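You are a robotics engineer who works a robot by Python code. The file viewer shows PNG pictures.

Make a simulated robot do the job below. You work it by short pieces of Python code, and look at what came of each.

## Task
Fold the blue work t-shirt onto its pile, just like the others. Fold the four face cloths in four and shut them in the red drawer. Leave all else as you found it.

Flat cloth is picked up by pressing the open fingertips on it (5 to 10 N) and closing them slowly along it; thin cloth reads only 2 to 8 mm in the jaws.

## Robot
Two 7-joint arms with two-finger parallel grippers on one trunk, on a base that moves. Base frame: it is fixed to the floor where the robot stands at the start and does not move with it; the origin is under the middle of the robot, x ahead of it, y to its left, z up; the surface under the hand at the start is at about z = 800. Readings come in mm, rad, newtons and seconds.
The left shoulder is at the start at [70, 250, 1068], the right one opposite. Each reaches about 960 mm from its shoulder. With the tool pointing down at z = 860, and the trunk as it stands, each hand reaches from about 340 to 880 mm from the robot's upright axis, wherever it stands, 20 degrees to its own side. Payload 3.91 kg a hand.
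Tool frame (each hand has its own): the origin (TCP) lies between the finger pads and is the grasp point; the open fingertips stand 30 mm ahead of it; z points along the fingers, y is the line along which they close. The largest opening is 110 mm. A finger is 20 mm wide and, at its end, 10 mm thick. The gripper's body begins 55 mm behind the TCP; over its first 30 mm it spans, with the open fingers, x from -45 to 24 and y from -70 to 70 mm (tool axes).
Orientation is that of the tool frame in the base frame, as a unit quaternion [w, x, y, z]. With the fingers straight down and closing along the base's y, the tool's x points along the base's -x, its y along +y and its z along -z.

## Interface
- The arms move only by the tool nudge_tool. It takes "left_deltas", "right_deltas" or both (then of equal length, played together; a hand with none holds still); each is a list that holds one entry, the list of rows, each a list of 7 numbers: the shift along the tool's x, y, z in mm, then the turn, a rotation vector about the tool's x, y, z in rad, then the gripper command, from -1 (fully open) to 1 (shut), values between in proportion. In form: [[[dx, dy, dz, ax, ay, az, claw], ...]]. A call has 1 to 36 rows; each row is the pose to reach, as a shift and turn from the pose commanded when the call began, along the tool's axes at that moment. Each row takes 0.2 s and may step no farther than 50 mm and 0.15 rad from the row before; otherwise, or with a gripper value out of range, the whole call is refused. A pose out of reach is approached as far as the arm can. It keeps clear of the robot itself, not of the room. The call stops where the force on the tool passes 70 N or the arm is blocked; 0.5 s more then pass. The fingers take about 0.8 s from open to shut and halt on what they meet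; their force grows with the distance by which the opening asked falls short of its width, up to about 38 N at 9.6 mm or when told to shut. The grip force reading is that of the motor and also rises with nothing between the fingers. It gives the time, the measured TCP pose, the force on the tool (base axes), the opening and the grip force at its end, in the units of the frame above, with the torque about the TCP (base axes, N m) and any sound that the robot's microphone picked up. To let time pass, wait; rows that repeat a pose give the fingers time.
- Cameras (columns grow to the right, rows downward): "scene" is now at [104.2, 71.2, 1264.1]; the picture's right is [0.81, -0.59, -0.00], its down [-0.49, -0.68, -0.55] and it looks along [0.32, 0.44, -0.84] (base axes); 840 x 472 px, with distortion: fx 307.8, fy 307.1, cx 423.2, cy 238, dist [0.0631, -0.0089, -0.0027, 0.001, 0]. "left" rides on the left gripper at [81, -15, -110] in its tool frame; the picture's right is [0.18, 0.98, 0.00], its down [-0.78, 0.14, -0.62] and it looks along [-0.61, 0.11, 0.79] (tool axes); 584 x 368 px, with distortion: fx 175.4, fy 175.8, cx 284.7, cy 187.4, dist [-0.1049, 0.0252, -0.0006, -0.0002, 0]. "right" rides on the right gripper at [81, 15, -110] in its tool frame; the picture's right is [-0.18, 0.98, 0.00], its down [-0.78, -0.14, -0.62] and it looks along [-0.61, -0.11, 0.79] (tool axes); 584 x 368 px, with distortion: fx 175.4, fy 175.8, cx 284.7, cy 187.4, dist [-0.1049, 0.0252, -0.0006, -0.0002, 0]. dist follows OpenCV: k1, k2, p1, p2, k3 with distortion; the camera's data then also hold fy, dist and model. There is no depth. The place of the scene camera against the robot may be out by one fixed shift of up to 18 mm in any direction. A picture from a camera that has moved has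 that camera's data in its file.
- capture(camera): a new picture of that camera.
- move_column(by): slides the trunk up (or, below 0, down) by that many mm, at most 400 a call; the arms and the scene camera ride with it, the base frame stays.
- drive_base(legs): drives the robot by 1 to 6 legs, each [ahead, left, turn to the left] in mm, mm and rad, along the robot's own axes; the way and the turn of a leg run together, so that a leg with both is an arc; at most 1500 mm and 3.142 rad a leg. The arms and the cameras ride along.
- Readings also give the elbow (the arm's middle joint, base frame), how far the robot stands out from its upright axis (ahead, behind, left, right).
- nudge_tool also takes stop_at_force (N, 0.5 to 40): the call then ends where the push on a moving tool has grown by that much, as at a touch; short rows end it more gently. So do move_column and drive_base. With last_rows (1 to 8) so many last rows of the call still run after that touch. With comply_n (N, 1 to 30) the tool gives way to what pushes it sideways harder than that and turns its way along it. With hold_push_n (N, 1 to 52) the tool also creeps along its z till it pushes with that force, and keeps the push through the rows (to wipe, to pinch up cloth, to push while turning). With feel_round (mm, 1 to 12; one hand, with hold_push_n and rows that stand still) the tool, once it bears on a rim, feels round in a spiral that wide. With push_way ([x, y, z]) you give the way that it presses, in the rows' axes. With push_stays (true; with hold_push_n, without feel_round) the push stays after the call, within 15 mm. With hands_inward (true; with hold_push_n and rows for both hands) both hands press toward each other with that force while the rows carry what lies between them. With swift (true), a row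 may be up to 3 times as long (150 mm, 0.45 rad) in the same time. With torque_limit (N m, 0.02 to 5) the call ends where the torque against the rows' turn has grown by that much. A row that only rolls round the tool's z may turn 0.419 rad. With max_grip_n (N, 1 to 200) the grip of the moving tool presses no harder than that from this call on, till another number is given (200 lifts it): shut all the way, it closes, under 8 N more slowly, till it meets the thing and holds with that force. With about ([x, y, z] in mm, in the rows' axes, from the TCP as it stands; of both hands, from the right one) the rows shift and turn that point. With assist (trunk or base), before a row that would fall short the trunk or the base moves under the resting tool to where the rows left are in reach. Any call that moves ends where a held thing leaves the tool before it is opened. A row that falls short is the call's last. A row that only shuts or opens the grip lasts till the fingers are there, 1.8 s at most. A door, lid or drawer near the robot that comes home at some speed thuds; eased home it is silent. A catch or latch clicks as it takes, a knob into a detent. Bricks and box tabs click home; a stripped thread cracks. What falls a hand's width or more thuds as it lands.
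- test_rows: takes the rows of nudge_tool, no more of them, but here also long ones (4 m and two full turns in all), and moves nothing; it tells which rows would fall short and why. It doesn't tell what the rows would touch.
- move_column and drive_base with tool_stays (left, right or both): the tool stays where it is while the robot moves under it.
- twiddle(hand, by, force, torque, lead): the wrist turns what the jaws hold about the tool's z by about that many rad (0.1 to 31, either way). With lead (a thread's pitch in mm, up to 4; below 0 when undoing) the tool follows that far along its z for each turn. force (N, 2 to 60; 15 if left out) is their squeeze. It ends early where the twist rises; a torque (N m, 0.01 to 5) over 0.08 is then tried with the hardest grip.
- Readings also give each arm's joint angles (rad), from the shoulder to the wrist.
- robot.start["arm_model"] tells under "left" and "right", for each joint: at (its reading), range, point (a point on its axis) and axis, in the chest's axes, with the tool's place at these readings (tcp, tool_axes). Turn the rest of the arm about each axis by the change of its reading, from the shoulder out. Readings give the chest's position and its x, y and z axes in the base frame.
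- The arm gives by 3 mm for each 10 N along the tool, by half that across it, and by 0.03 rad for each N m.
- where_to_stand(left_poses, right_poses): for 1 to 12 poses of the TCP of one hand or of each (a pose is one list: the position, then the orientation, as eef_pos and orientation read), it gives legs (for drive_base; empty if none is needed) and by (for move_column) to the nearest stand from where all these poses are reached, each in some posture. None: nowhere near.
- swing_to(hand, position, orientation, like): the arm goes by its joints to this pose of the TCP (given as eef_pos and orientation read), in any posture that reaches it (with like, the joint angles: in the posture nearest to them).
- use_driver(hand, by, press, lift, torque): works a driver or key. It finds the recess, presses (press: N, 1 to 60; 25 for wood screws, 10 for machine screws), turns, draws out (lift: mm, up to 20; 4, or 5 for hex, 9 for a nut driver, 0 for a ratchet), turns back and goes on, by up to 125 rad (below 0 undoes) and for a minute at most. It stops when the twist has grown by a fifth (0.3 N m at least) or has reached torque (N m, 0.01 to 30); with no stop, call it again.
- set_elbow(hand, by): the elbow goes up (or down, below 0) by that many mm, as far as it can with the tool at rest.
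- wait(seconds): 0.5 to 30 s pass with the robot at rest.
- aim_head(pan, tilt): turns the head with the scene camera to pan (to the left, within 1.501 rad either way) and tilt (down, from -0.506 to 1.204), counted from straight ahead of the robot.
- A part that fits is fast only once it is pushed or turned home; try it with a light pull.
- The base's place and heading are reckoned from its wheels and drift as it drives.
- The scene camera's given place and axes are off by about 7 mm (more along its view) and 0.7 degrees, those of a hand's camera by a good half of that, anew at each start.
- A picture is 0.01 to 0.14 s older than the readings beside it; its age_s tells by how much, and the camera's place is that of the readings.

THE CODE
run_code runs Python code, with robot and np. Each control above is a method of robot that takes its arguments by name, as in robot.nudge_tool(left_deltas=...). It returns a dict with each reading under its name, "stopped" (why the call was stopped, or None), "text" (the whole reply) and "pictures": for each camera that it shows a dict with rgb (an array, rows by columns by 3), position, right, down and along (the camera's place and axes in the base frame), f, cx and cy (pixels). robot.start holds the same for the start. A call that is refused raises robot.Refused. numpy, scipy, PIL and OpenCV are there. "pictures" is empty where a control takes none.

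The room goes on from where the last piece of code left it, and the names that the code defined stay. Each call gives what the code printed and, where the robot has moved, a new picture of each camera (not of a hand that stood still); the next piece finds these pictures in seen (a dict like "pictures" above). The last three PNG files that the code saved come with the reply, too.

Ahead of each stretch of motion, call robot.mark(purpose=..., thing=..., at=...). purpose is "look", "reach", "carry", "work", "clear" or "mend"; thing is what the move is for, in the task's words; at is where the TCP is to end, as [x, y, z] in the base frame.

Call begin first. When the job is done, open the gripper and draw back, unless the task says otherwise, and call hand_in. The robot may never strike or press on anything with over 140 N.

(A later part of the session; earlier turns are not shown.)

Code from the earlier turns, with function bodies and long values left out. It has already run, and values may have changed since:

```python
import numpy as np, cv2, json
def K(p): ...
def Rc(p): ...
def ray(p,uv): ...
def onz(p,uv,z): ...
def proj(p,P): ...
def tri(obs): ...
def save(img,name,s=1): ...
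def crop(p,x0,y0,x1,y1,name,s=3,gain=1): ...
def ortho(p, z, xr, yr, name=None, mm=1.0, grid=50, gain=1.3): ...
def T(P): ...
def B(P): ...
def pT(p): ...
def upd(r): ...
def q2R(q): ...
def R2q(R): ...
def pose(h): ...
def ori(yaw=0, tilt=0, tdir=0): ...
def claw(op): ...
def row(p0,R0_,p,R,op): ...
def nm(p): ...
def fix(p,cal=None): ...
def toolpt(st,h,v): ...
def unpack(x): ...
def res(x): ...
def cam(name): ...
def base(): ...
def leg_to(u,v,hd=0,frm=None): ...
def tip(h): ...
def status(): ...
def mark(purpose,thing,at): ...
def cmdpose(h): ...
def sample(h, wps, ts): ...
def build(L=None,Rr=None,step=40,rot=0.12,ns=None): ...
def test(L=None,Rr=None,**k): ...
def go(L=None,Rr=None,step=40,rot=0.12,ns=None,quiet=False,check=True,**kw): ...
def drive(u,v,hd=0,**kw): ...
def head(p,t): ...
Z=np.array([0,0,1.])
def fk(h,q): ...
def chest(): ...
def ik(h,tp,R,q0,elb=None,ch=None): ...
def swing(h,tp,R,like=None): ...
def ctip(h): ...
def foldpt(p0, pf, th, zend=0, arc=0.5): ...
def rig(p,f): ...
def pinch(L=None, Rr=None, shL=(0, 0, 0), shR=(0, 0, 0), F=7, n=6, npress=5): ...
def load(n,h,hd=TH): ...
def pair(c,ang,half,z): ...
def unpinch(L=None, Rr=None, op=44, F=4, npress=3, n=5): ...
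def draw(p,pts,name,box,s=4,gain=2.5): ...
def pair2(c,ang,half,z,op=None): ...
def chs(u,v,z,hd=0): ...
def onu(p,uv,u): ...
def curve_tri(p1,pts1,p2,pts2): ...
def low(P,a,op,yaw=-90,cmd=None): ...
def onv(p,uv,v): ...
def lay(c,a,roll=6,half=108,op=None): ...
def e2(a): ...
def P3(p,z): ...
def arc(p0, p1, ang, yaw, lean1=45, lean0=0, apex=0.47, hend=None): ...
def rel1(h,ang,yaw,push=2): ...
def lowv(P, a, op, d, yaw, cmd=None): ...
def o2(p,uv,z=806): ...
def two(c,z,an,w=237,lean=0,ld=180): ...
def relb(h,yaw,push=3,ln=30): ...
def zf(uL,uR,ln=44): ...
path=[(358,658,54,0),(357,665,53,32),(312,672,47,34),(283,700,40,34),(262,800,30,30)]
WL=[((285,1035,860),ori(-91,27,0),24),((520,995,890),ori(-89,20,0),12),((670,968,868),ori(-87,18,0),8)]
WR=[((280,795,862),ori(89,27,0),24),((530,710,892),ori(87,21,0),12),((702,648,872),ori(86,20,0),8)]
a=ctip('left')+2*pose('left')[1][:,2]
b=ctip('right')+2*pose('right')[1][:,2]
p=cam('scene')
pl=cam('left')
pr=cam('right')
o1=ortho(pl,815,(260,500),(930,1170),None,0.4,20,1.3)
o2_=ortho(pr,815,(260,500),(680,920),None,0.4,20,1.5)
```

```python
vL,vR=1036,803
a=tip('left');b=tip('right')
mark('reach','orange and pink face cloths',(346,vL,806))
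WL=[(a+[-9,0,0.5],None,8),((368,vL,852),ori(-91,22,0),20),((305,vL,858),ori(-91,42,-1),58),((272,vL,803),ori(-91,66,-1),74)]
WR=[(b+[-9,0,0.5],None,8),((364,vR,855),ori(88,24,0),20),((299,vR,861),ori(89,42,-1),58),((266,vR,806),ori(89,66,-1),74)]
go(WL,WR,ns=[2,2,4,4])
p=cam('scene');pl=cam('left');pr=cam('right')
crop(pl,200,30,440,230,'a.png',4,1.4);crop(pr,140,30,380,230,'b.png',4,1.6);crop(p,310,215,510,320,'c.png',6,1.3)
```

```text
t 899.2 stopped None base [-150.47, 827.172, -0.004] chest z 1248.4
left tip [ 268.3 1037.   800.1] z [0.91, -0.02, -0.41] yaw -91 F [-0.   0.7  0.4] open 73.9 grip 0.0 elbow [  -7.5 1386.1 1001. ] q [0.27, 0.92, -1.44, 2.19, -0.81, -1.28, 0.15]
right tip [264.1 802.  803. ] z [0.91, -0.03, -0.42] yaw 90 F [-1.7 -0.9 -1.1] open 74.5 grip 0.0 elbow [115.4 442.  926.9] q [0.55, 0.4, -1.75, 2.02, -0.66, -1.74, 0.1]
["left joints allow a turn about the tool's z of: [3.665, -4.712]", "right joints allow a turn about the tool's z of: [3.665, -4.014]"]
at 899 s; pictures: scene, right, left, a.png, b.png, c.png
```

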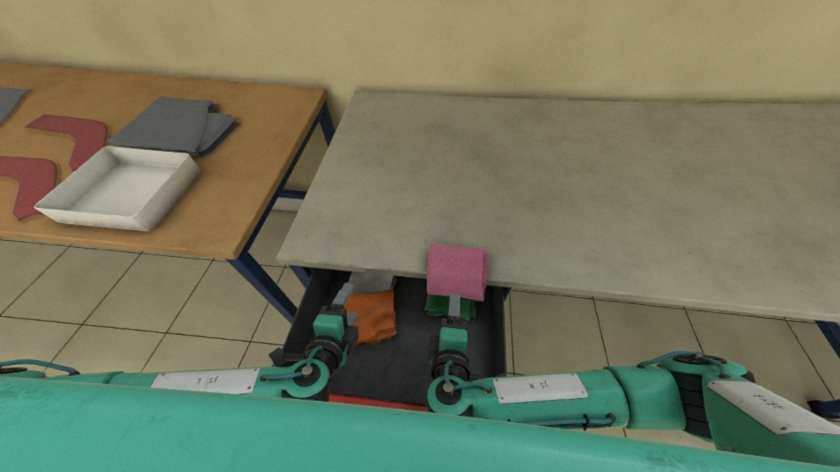

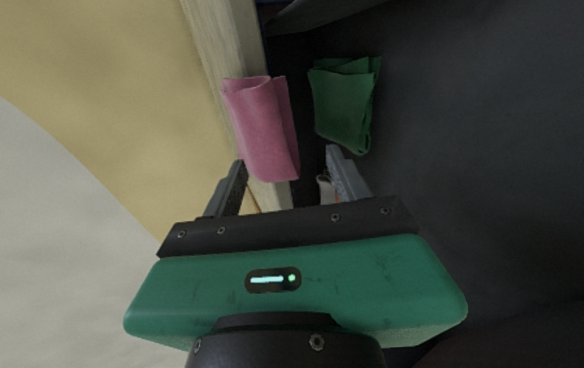

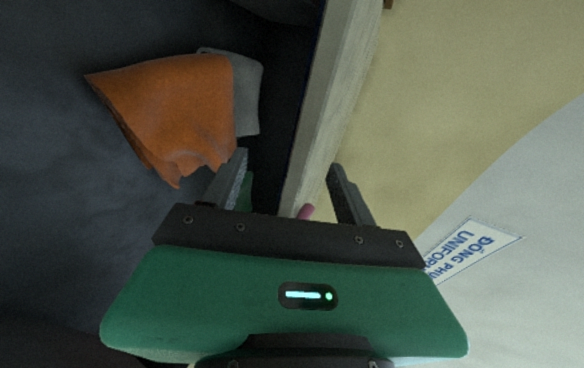

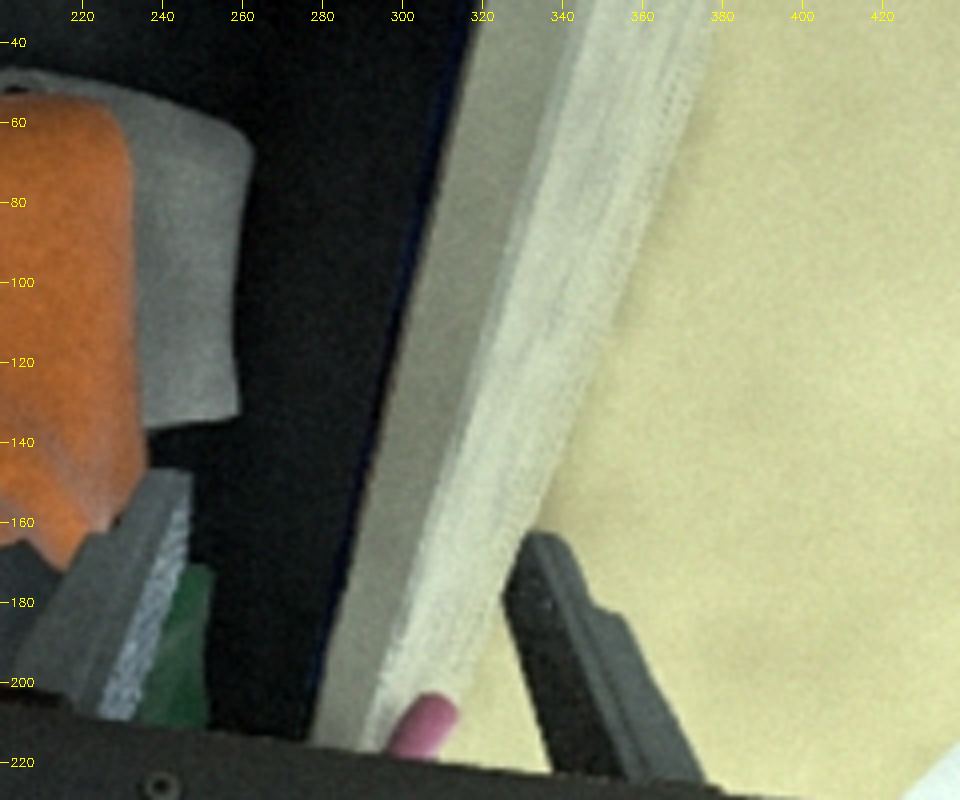

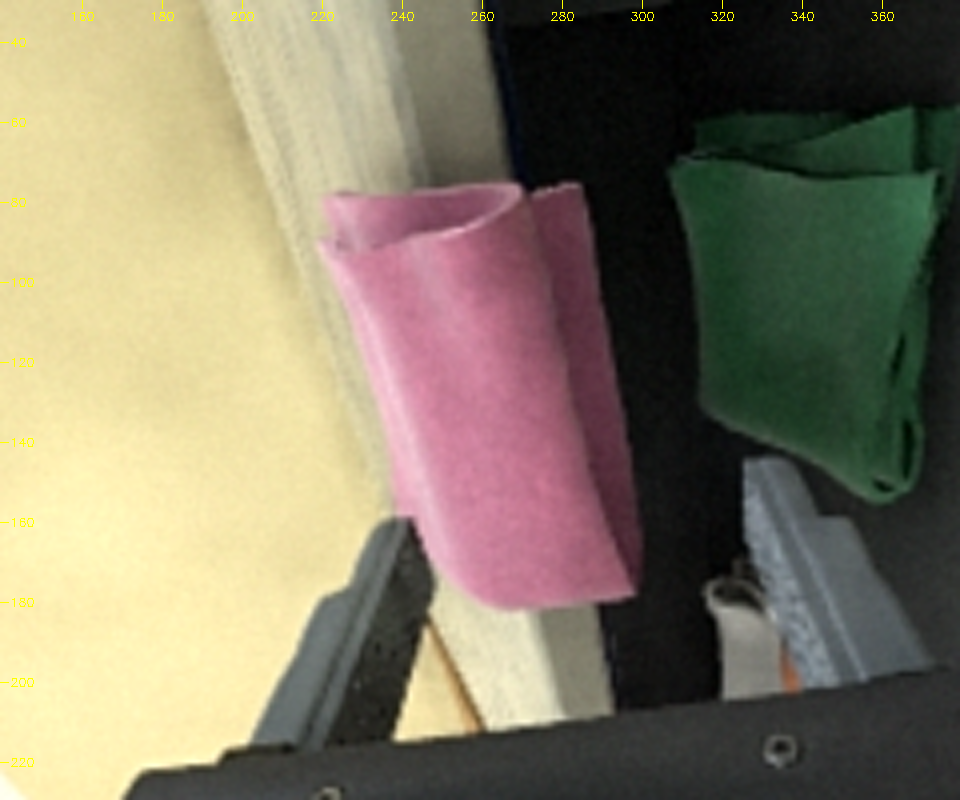

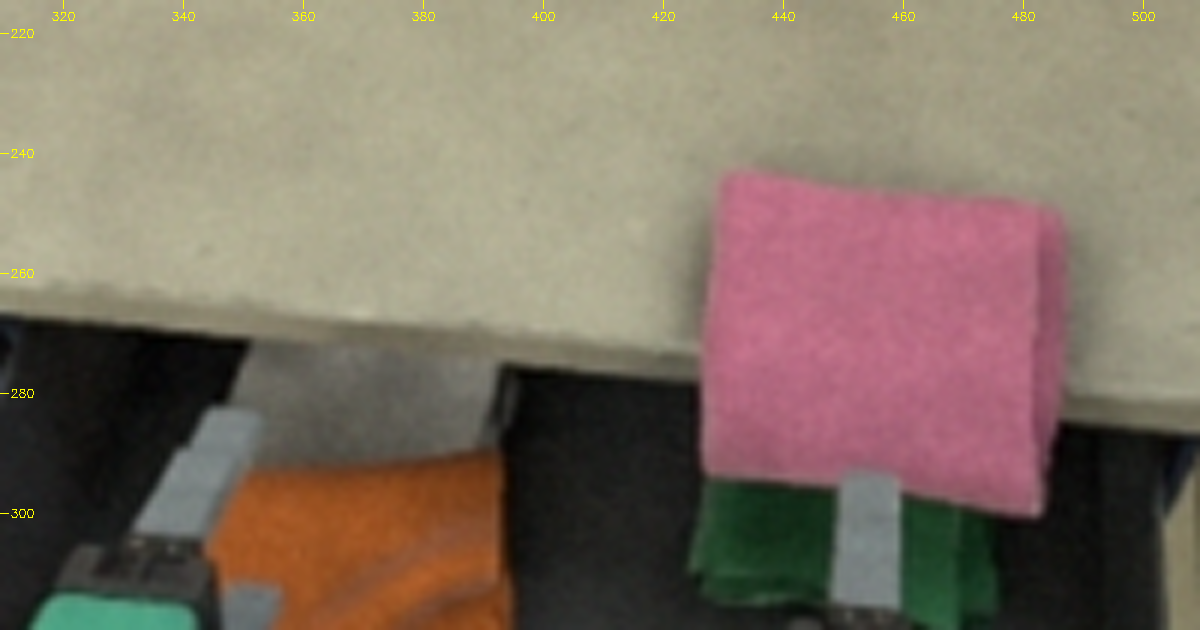

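```python
print(pr['position'])
print('lower R',tri([(pr,(285,76)),(p,(483,300))]),'upper L',tri([(pr,(298,178)),(p,(427,293.5))]),'far R',tri([(pr,(220,90)),(p,(482,249))]))
for u in(300,310,320):print(u,onu(pr,(295,135),u).round(),onu(pr,(283,135),u).round())
crop(pl,70,35,280,200,'a.png',5,2.2);crop(p,335,275,410,355,'b.png',12,1.7)
ortho(pl,655,(180,480),(900,1170),'c.png',0.33,20,2.2)
```

```text
[129.2 725.3 848.2]
lower R (array([308.6, 733.6, 768.8]), [2.5, 2.5]) upper L (array([315.4, 862.8, 768.1]), [2.0, 2.0]) far R (array([418.3, 739.6, 822. ]), [0.3, 0.3])
300 [300. 794. 771.] [300. 790. 785.]
310 [310. 798. 767.] [310. 793. 781.]
320 [320. 802. 762.] [320. 797. 777.]
at 899 s; pictures: a.png, b.png, c.png
```

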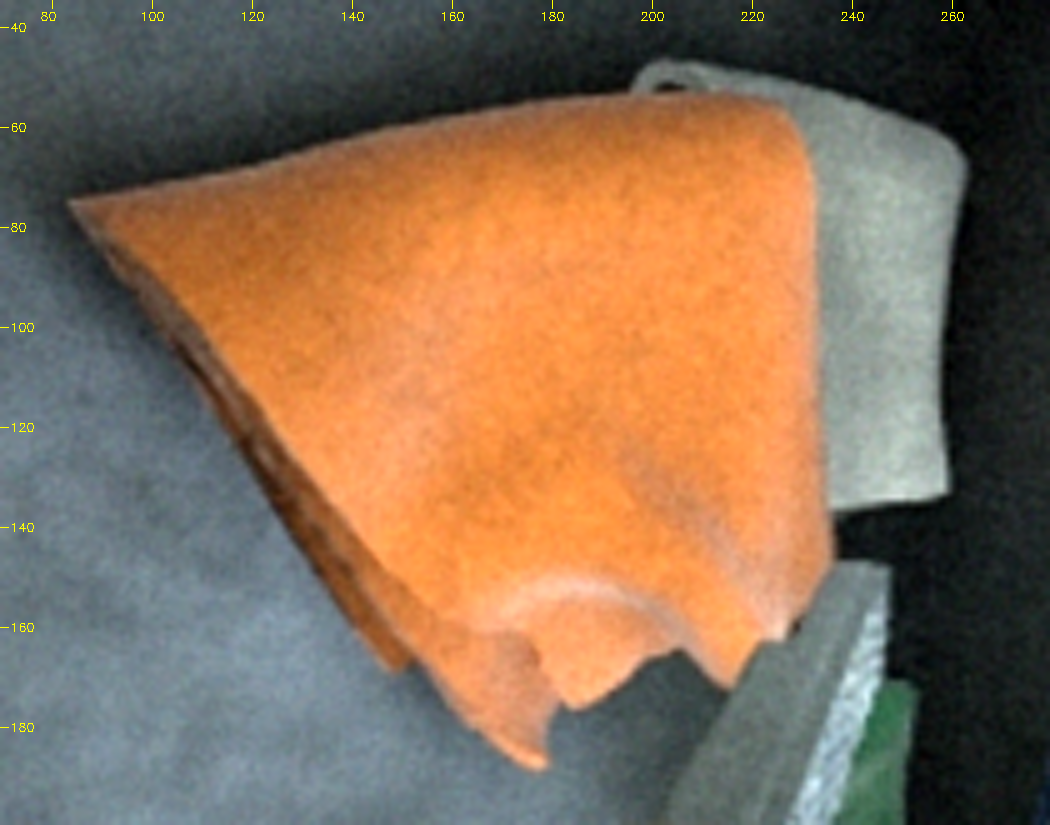

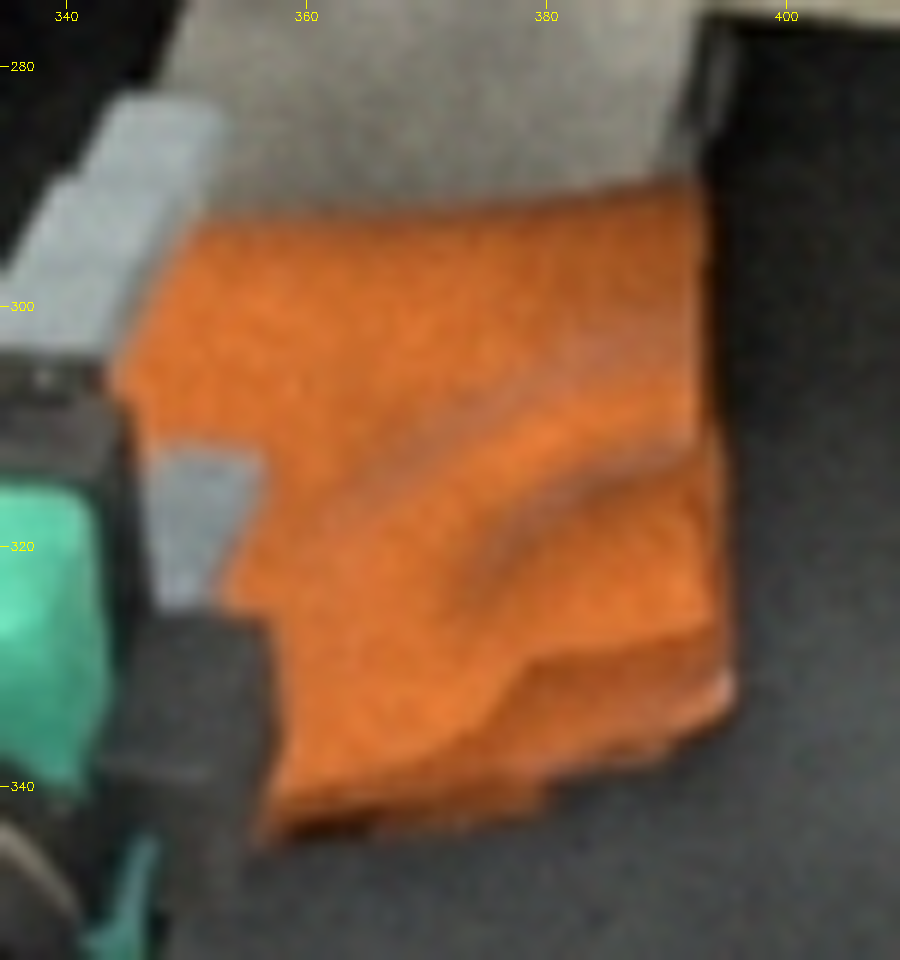

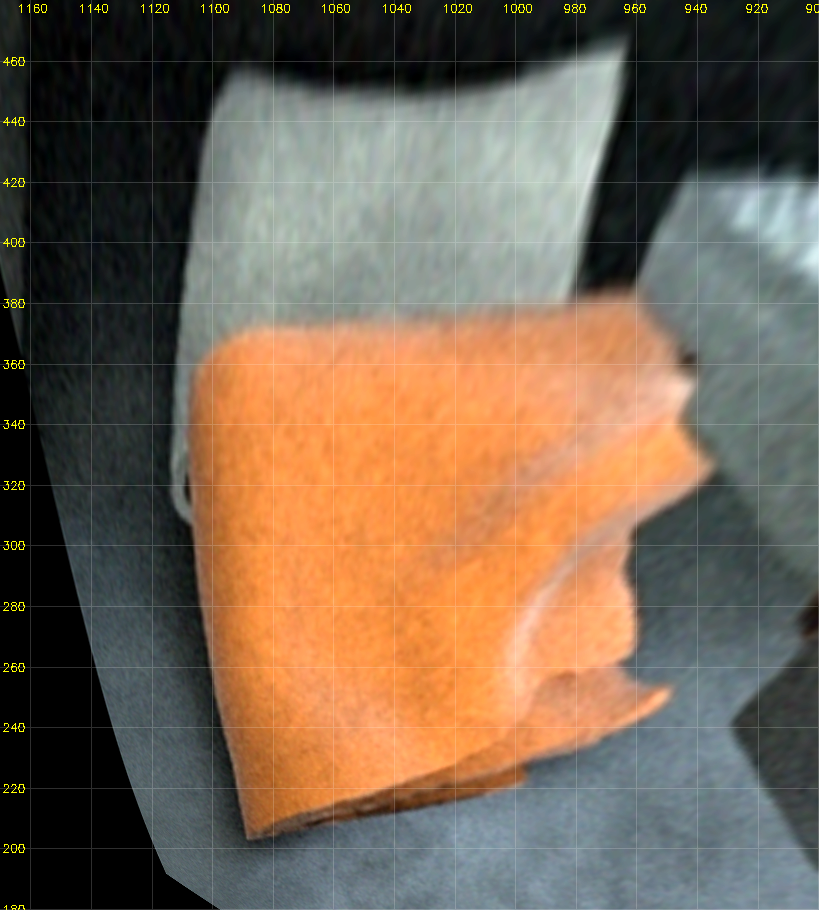

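```python
RR=ori(89,73,-1)
mark('reach','pink face cloth',(339,803,807))
WR=[((282,vR,792),ori(89,70,-1),90),((337,vR,792),RR,88),((339,vR,807),RR,0),(None,None,0)]
go(None,WR,ns=[3,4,7,2])
p=cam('scene');pr=cam('right')
crop(pr,140,10,380,230,'b.png',4,1.6);crop(p,400,225,510,320,'c.png',8,1.3)
```

```text
t 903.2 stopped None base [-150.47, 827.172, -0.004] chest z 1248.1
left tip [ 268.6 1036.8  800. ] z [0.91, -0.02, -0.41] yaw -91 F [-0.2  0.7  0.5] open 73.9 grip 0.0 elbow [  -7.3 1386.3 1000.1] q [0.27, 0.92, -1.44, 2.19, -0.81, -1.28, 0.15]
right tip [339.7 803.7 807.4] z [0.96, -0.01, -0.29] yaw 89 F [-3.  -1.7  0.4] open 11.5 grip 37.7 elbow [143.9 442.8 943.9] q [0.64, 0.4, -1.73, 1.89, -0.69, -1.61, 0.17]
["right joints allow a turn about the tool's z of: [3.491, -4.014]"]
at 903 s; pictures: scene, right, b.png, c.png
```

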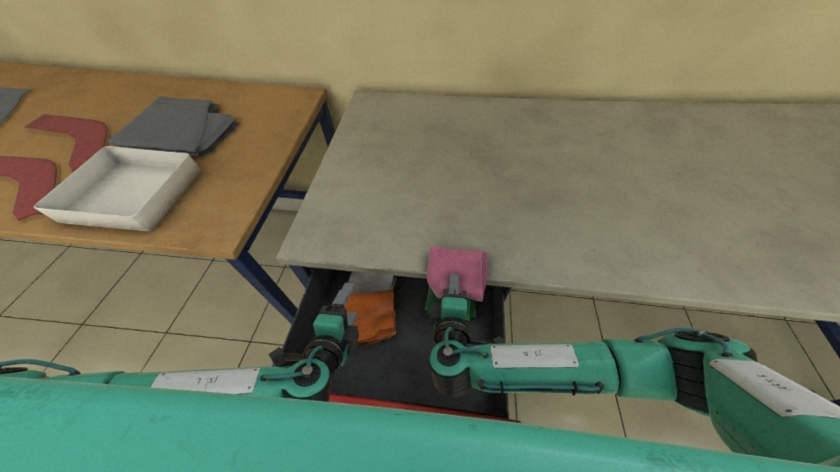

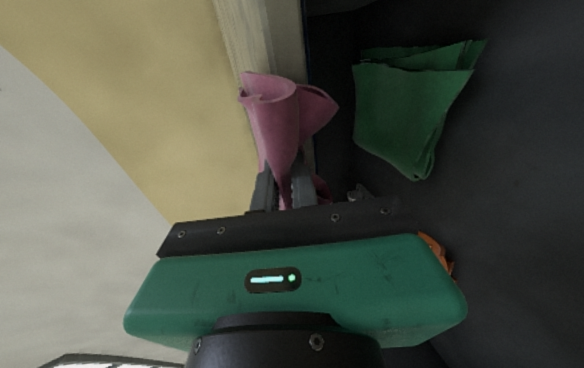

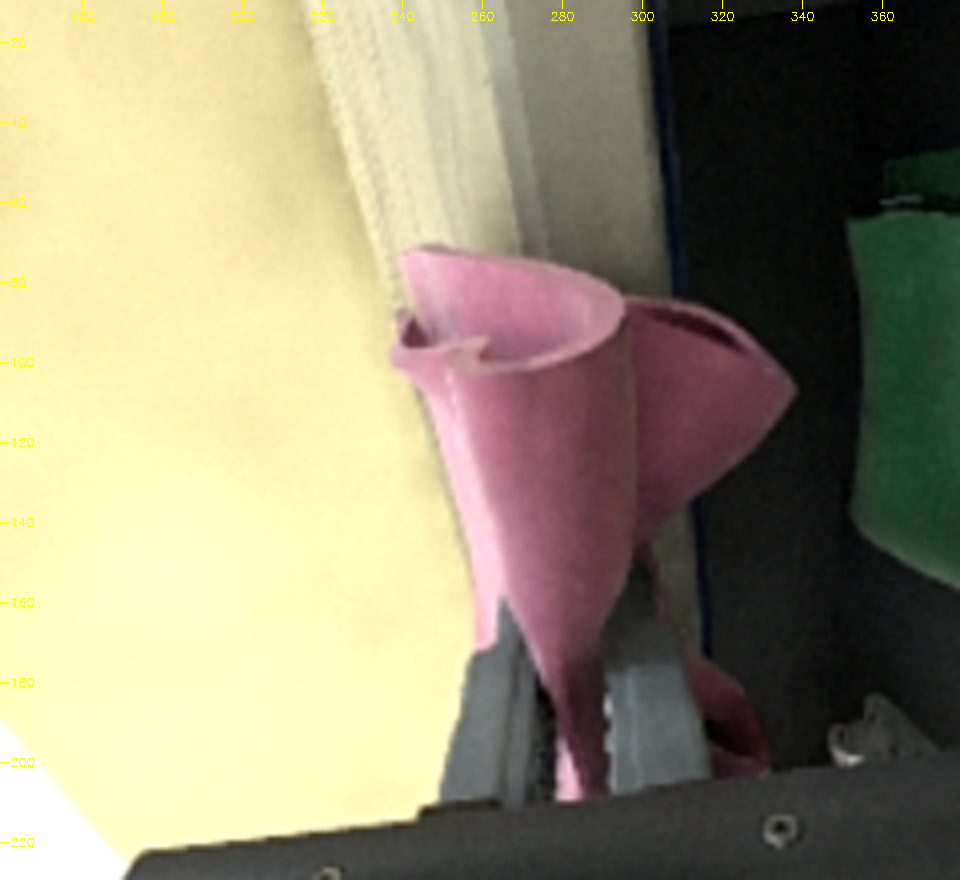

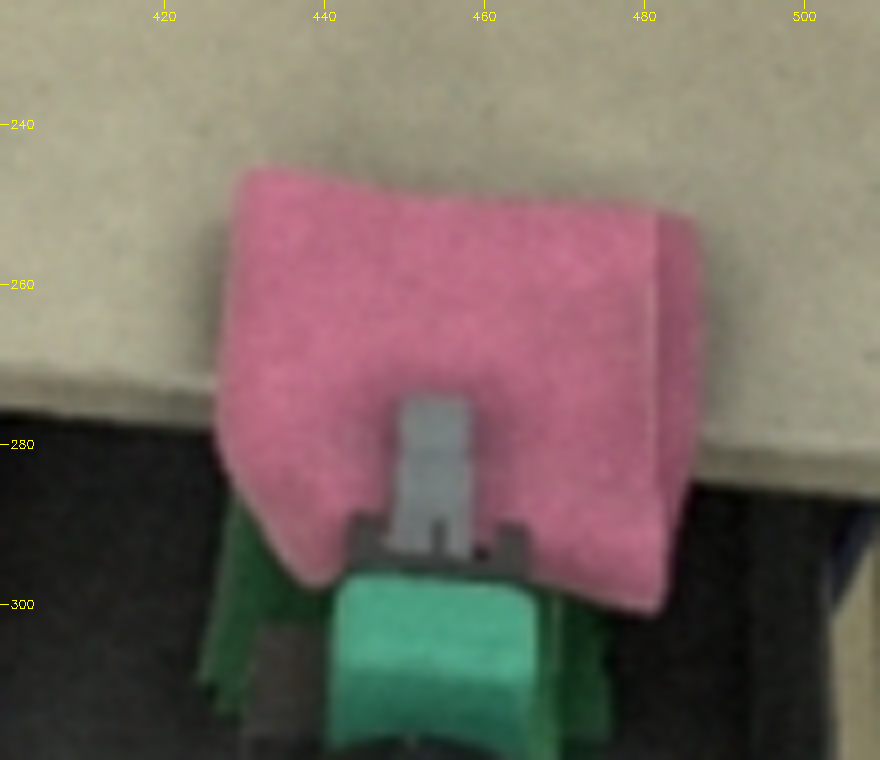

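```python
mark('carry','pink face cloth',(222,803,660))
WR=[((319,vR,815),ori(89,72,-1),0),((245,vR,813),ori(89,66,-1),0),((248,vR,780),ori(89,58,-1),0),((275,vR,738),ori(89,52,-1),0)]
go(None,WR,ns=[2,5,2,3])
p=cam('scene');pr=cam('right');pl=cam('left')
crop(pr,180,10,420,230,'b.png',4,2);crop(p,400,270,510,365,'c.png',8,1.4)
```

```text
t 906.6 stopped None base [-150.377, 827.133, -0.004] chest z 1248.1
left tip [ 268.6 1036.8  799.9] z [0.91, -0.02, -0.41] yaw -91 F [-0.1  0.7  0.6] open 73.9 grip 0.1 elbow [  -7.3 1386.3 1000.1] q [0.27, 0.92, -1.44, 2.19, -0.81, -1.28, 0.15]
right tip [275.  803.5 737.7] z [0.79, -0.01, -0.62] yaw 88 F [-1.3 -0.4 -1. ] open 11.2 grip 36.8 elbow [110.7 438.5 925. ] q [0.53, 0.41, -1.67, 1.93, -0.42, -1.57, 0.12]
["right joints allow a turn about the tool's z of: [3.84, -4.014]"]
at 907 s; pictures: scene, right, b.png, c.png
```

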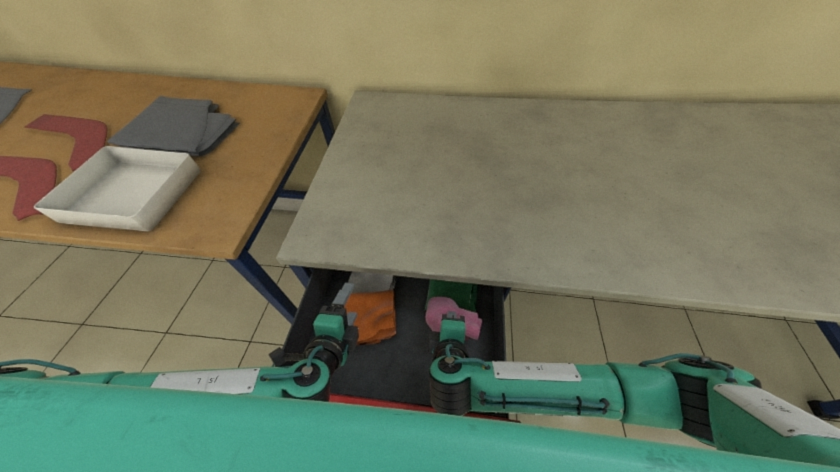

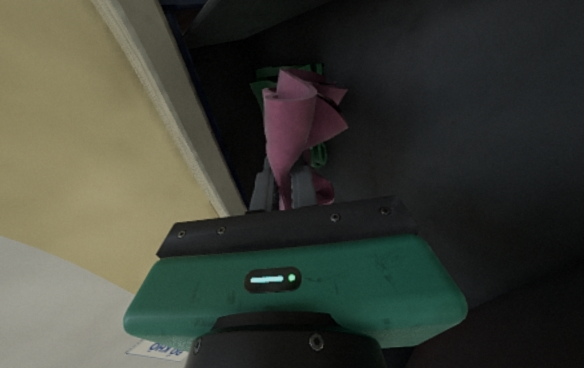

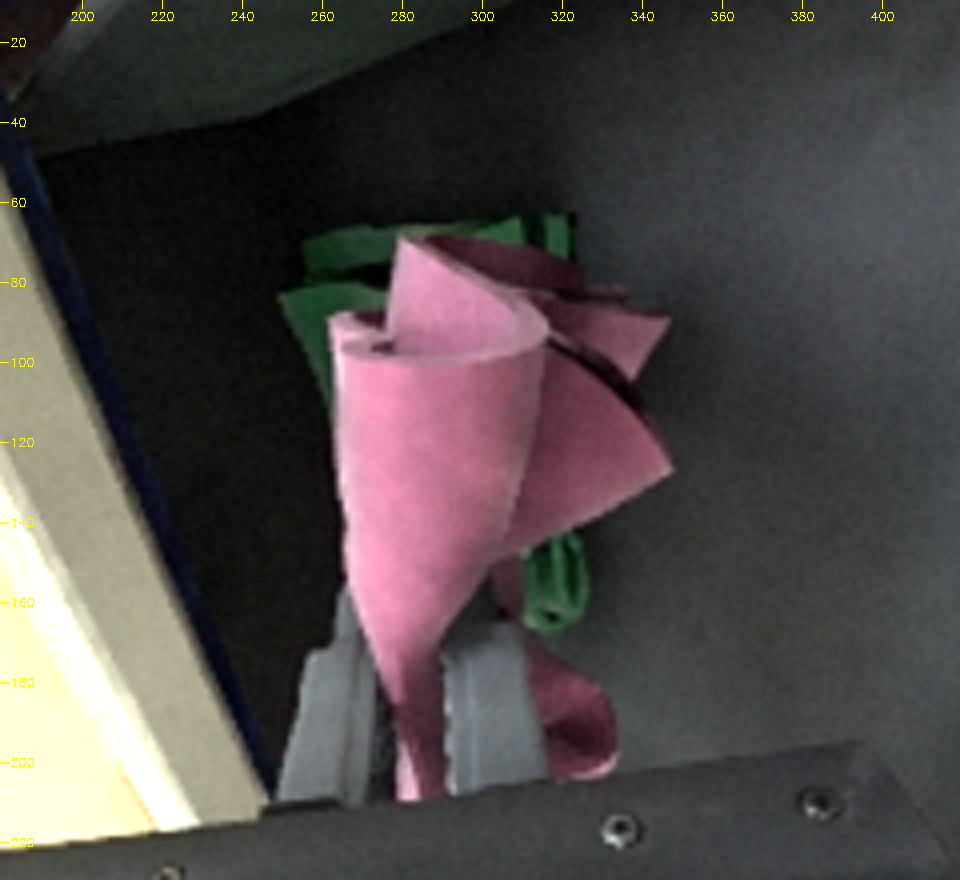

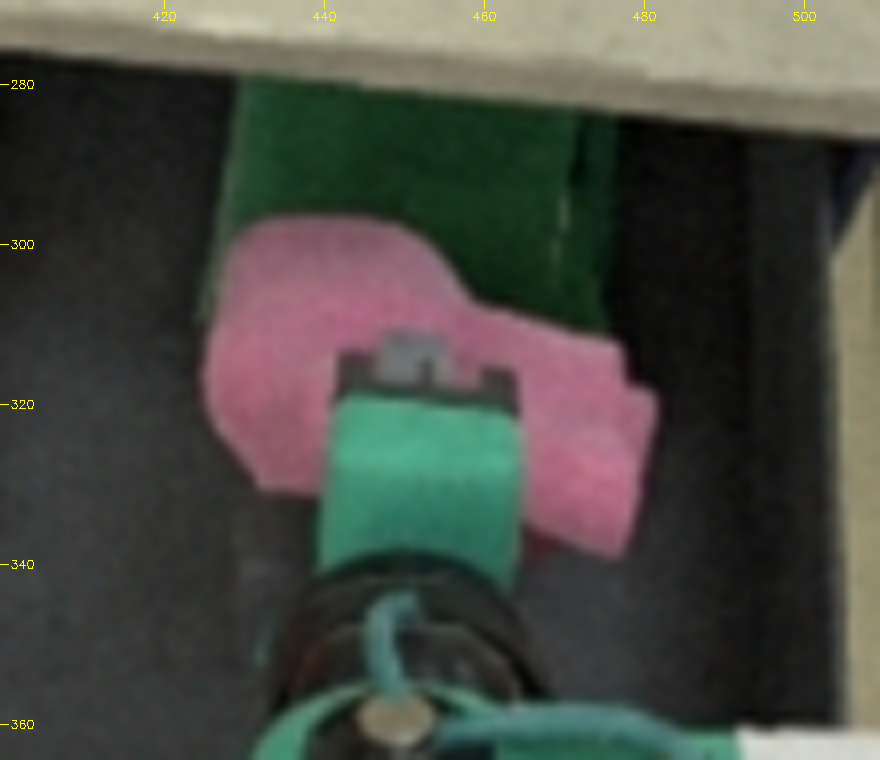

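```python
print(pr['position'])
for v in(738,748,758):print(v,onv(pr,(346,89),v).round(),onv(pr,(347,127),v).round(),onv(pr,(325,78),v).round())
print(tri([(pr,(347,127)),(p,(466,339))]))
```

```text
[153.9 725.1 810.6]
738 [197. 738. 751.] [174. 738. 783.] [231. 738. 724.]
748 [231. 748. 705.] [190. 748. 761.] [291. 748. 656.]
758 [265. 758. 659.] [206. 758. 739.] [352. 758. 589.]
(array([227.6, 767.3, 714.5]), [4.4, 4.4])
at 907 s; pictures: none, as the robot has not moved
```

```python
path=[(306,724,50),(302,701,46),(262,686,36),(224,671,23),(197,660,13)]
WR=[((u,803,z),ori(89,l,-1),0) for u,z,l in path]
go(None,WR,ns=[2,2,3,3,3])
p=cam('scene');pr=cam('right');pl=cam('left')
crop(pr,150,30,390,230,'b.png',4,2.2);crop(p,400,280,510,385,'c.png',8,1.4)
```

```text
t 912.5 stopped None base [-150.377, 827.133, -0.004] chest z 1247.9
left tip [ 268.7 1036.8  799.9] z [0.91, -0.02, -0.41] yaw -91 F [-0.1  0.6  0.5] open 73.9 grip 0.2 elbow [  -7.3 1386.3 1000.1] q [0.27, 0.92, -1.44, 2.2, -0.81, -1.28, 0.15]
right tip [196.9 802.5 660.5] z [0.23, -0.01, -0.97] yaw 89 F [ 0.3 -0.3  0.7] open 10.4 grip 33.9 elbow [104.  437.9 921. ] q [0.5, 0.41, -1.53, 1.88, 0.29, -1.48, -0.06]
["right joints allow a turn about the tool's z of: [3.665, -3.84]"]
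at 913 s; pictures: scene, right, b.png, c.png
```

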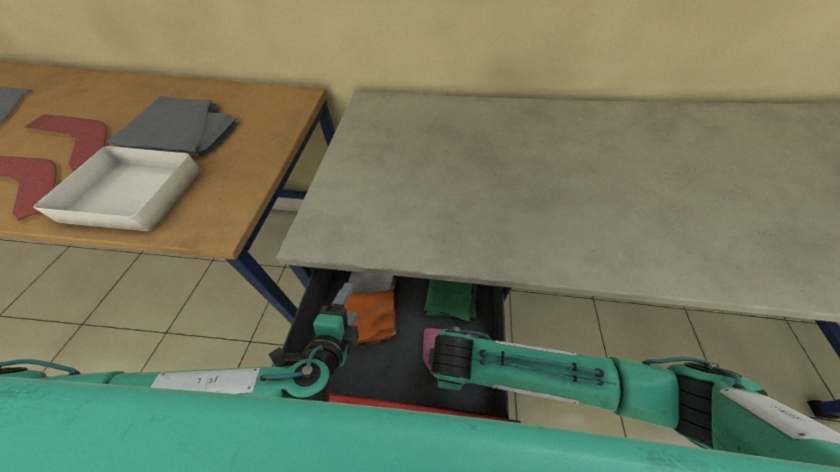

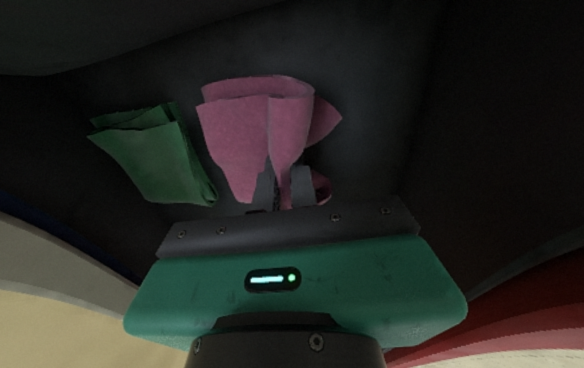

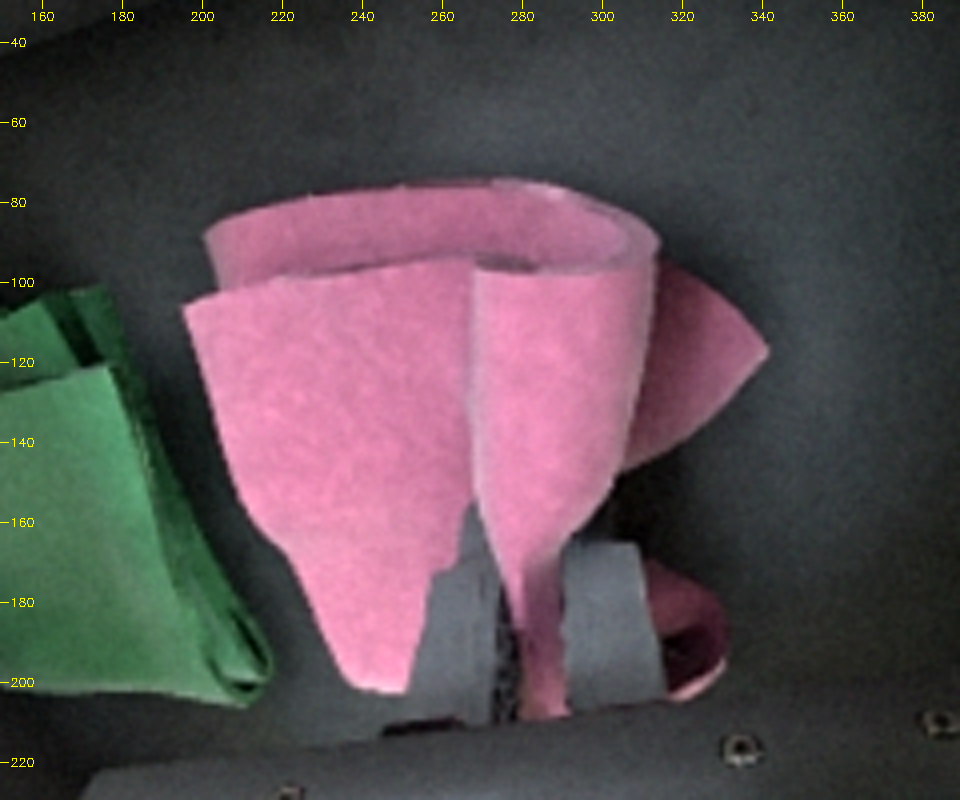

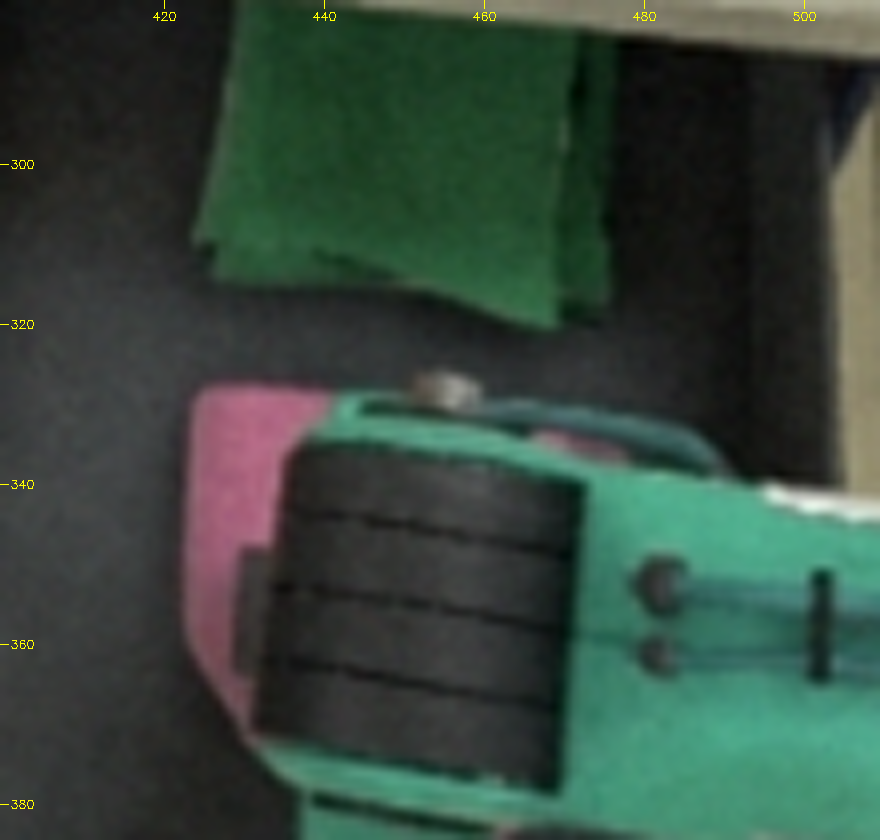

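```python
mark('clear','pink face cloth',(230,770,860))
path=[(222,657,26,0),(219,661,26,38),(198,700,20,40),(200,790,16,40)]
WR=[((u,803,z),ori(89,l,-1),o) for u,z,l,o in path]+[((290,740,900),ori(89,12,-1),40)]
go(None,WR,ns=[3,3,4,3,4])
p=cam('scene');pr=cam('right');pl=cam('left')
ortho(pr,650,(110,480),(690,1170),'b.png',0.45,20,2.2);crop(p,330,270,510,400,'c.png',6,1.5)
```

```text
t 916.8 stopped None base [-150.47, 827.172, -0.004] chest z 1248.6
left tip [ 268.6 1036.7  800.1] z [0.91, -0.02, -0.41] yaw -91 F [-0.1  0.7  0.4] open 73.9 grip 0.0 elbow [  -7.5 1386.3 1001.1] q [0.27, 0.92, -1.44, 2.19, -0.81, -1.28, 0.15]
right tip [291.1 739.5 899.4] z [0.2, -0.0, -0.98] yaw 89 F [ 0.2 -0.4  0.4] open 40.6 grip 0.1 elbow [ 196.2  381.7 1033.9] q [0.89, 0.57, -1.26, 2.21, 0.84, -1.8, -0.12]
["right joints allow a turn about the tool's z of: [3.316, -3.491]"]
at 917 s; pictures: scene, right, b.png, c.png
```

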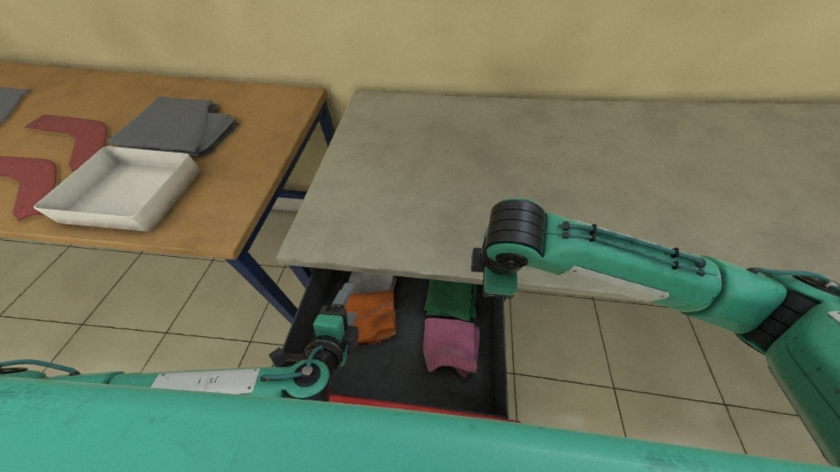

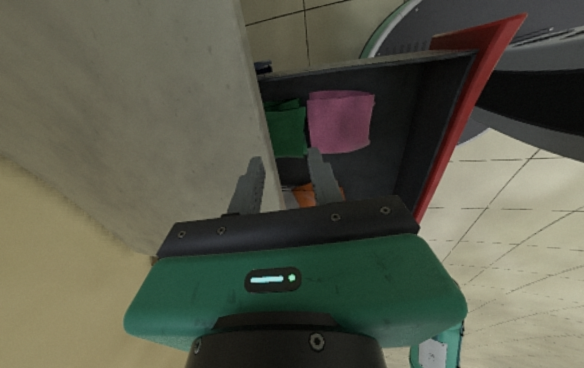

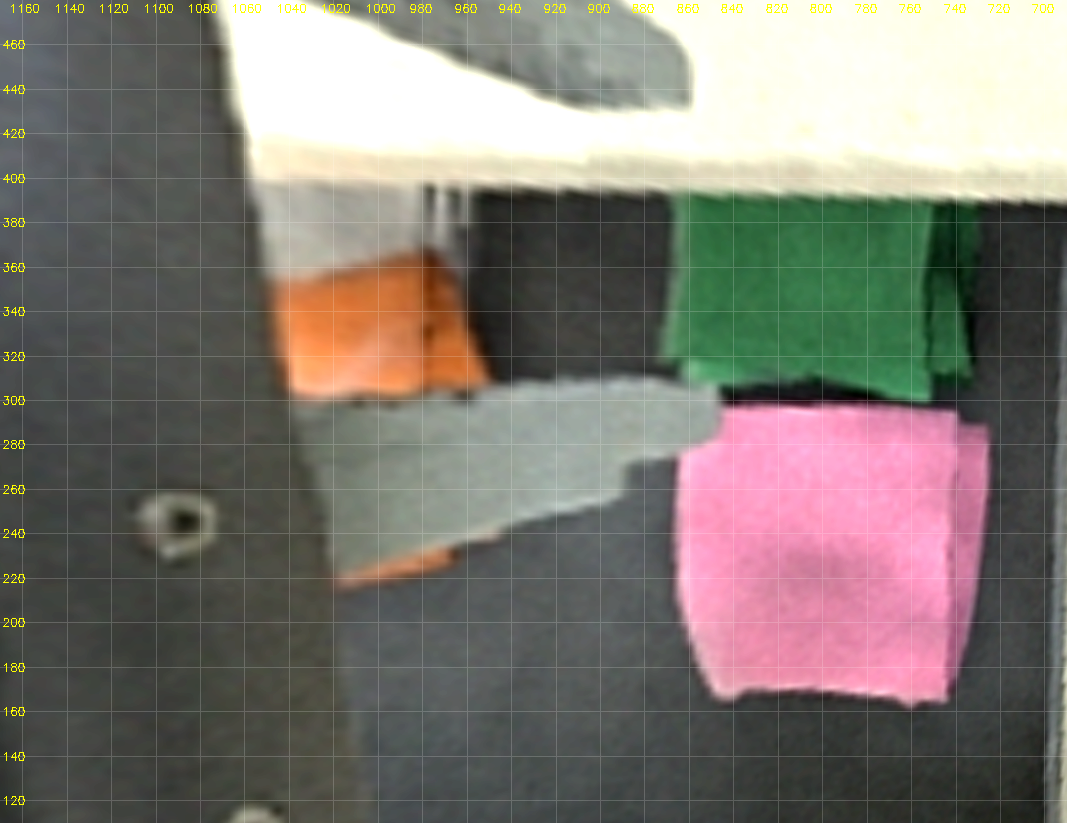

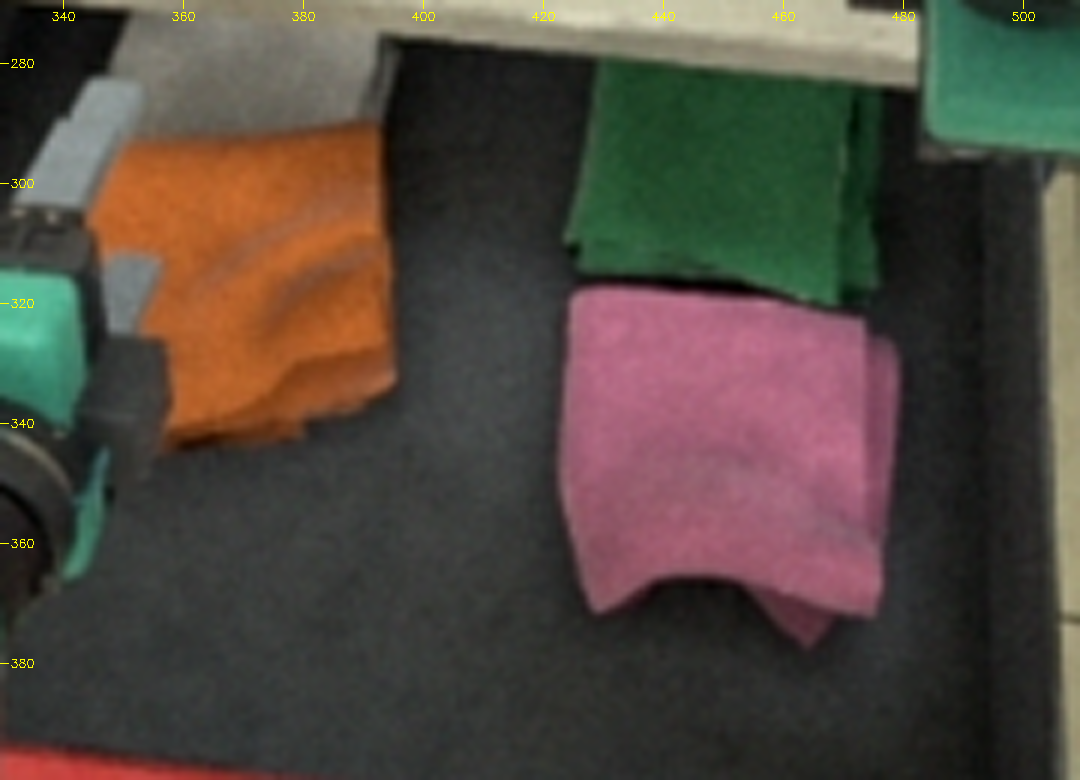

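```python
mark('mend','orange and pink face cloths',(180,1000,652))
WL=[((258,1045,765),ori(-86,25,0),30),((258,1047,700),ori(-83,0,0),24),((258,1047,664),ori(-83,0,0),24)]
WR=[((225,780,810),ori(89,6,0),24),((190,795,715),ori(89,0,0),16),((188,797,660),ori(89,0,0),16)]
go(WL,WR,ns=[6,4,4])
a=ctip('left')-2*Z;b=ctip('right')-2*Z
go([(a,),(a,),(a+[-80,-45,0],ori(-91)),(None,)],[(b,),(b,),(b,),(b,)],ns=[1,5,7,1],hold_push_n=3)
p=cam('scene');pr=cam('right');pl=cam('left')
crop(pl,170,30,450,230,'a.png',4,2.2);crop(pr,150,30,390,230,'b.png',4,2.2)
```

```text
t 919.9 stopped None base [-150.377, 827.133, -0.004] chest z 1248.5
left tip [ 257.3 1047.3  663.6] z [-0.0, 0.0, -1.0] yaw -83 F [-0.2  0.5  0.3] open 23.8 grip 0.0 elbow [  76.1 1350.1  997.2] q [0.54, 0.79, -1.3, 1.85, 0.75, -1.31, -0.37]
right tip [188.8 798.  659.4] z [0.01, 0.0, -1.0] yaw 88 F [ 0.5 -0.1  1.9] open 15.7 grip 0.0 elbow [123.4 435.3 934. ] q [0.56, 0.42, -1.5, 1.83, 0.58, -1.47, -0.11]
["left joints allow a turn about the tool's z of: [3.142, -4.538]", "right joints allow a turn about the tool's z of: [4.014, -3.665]"]
t 923.0 stopped None base [-150.377, 827.133, -0.004] chest z 1248.5
left tip [ 178.1 1002.2  654. ] z [0.0, -0.0, -1.0] yaw -91 F [0.3 1.  1.5] open 23.8 grip 0.3 elbow [  57.2 1338.6  974.9] q [0.45, 0.75, -1.39, 1.97, 0.58, -1.34, -0.32]
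right tip [188.7 798.5 657.5] z [0.01, 0.0, -1.0] yaw 88 F [ 0.5 -0.3  2.3] open 15.7 grip 0.1 elbow [122.9 436.6 934. ] q [0.56, 0.42, -1.51, 1.83, 0.58, -1.46, -0.11]
["left joints allow a turn about the tool's z of: [3.491, -4.538]", "right joints allow a turn about the tool's z of: [4.014, -3.665]"]
at 923 s; pictures: scene, right, left, a.png, b.png
```

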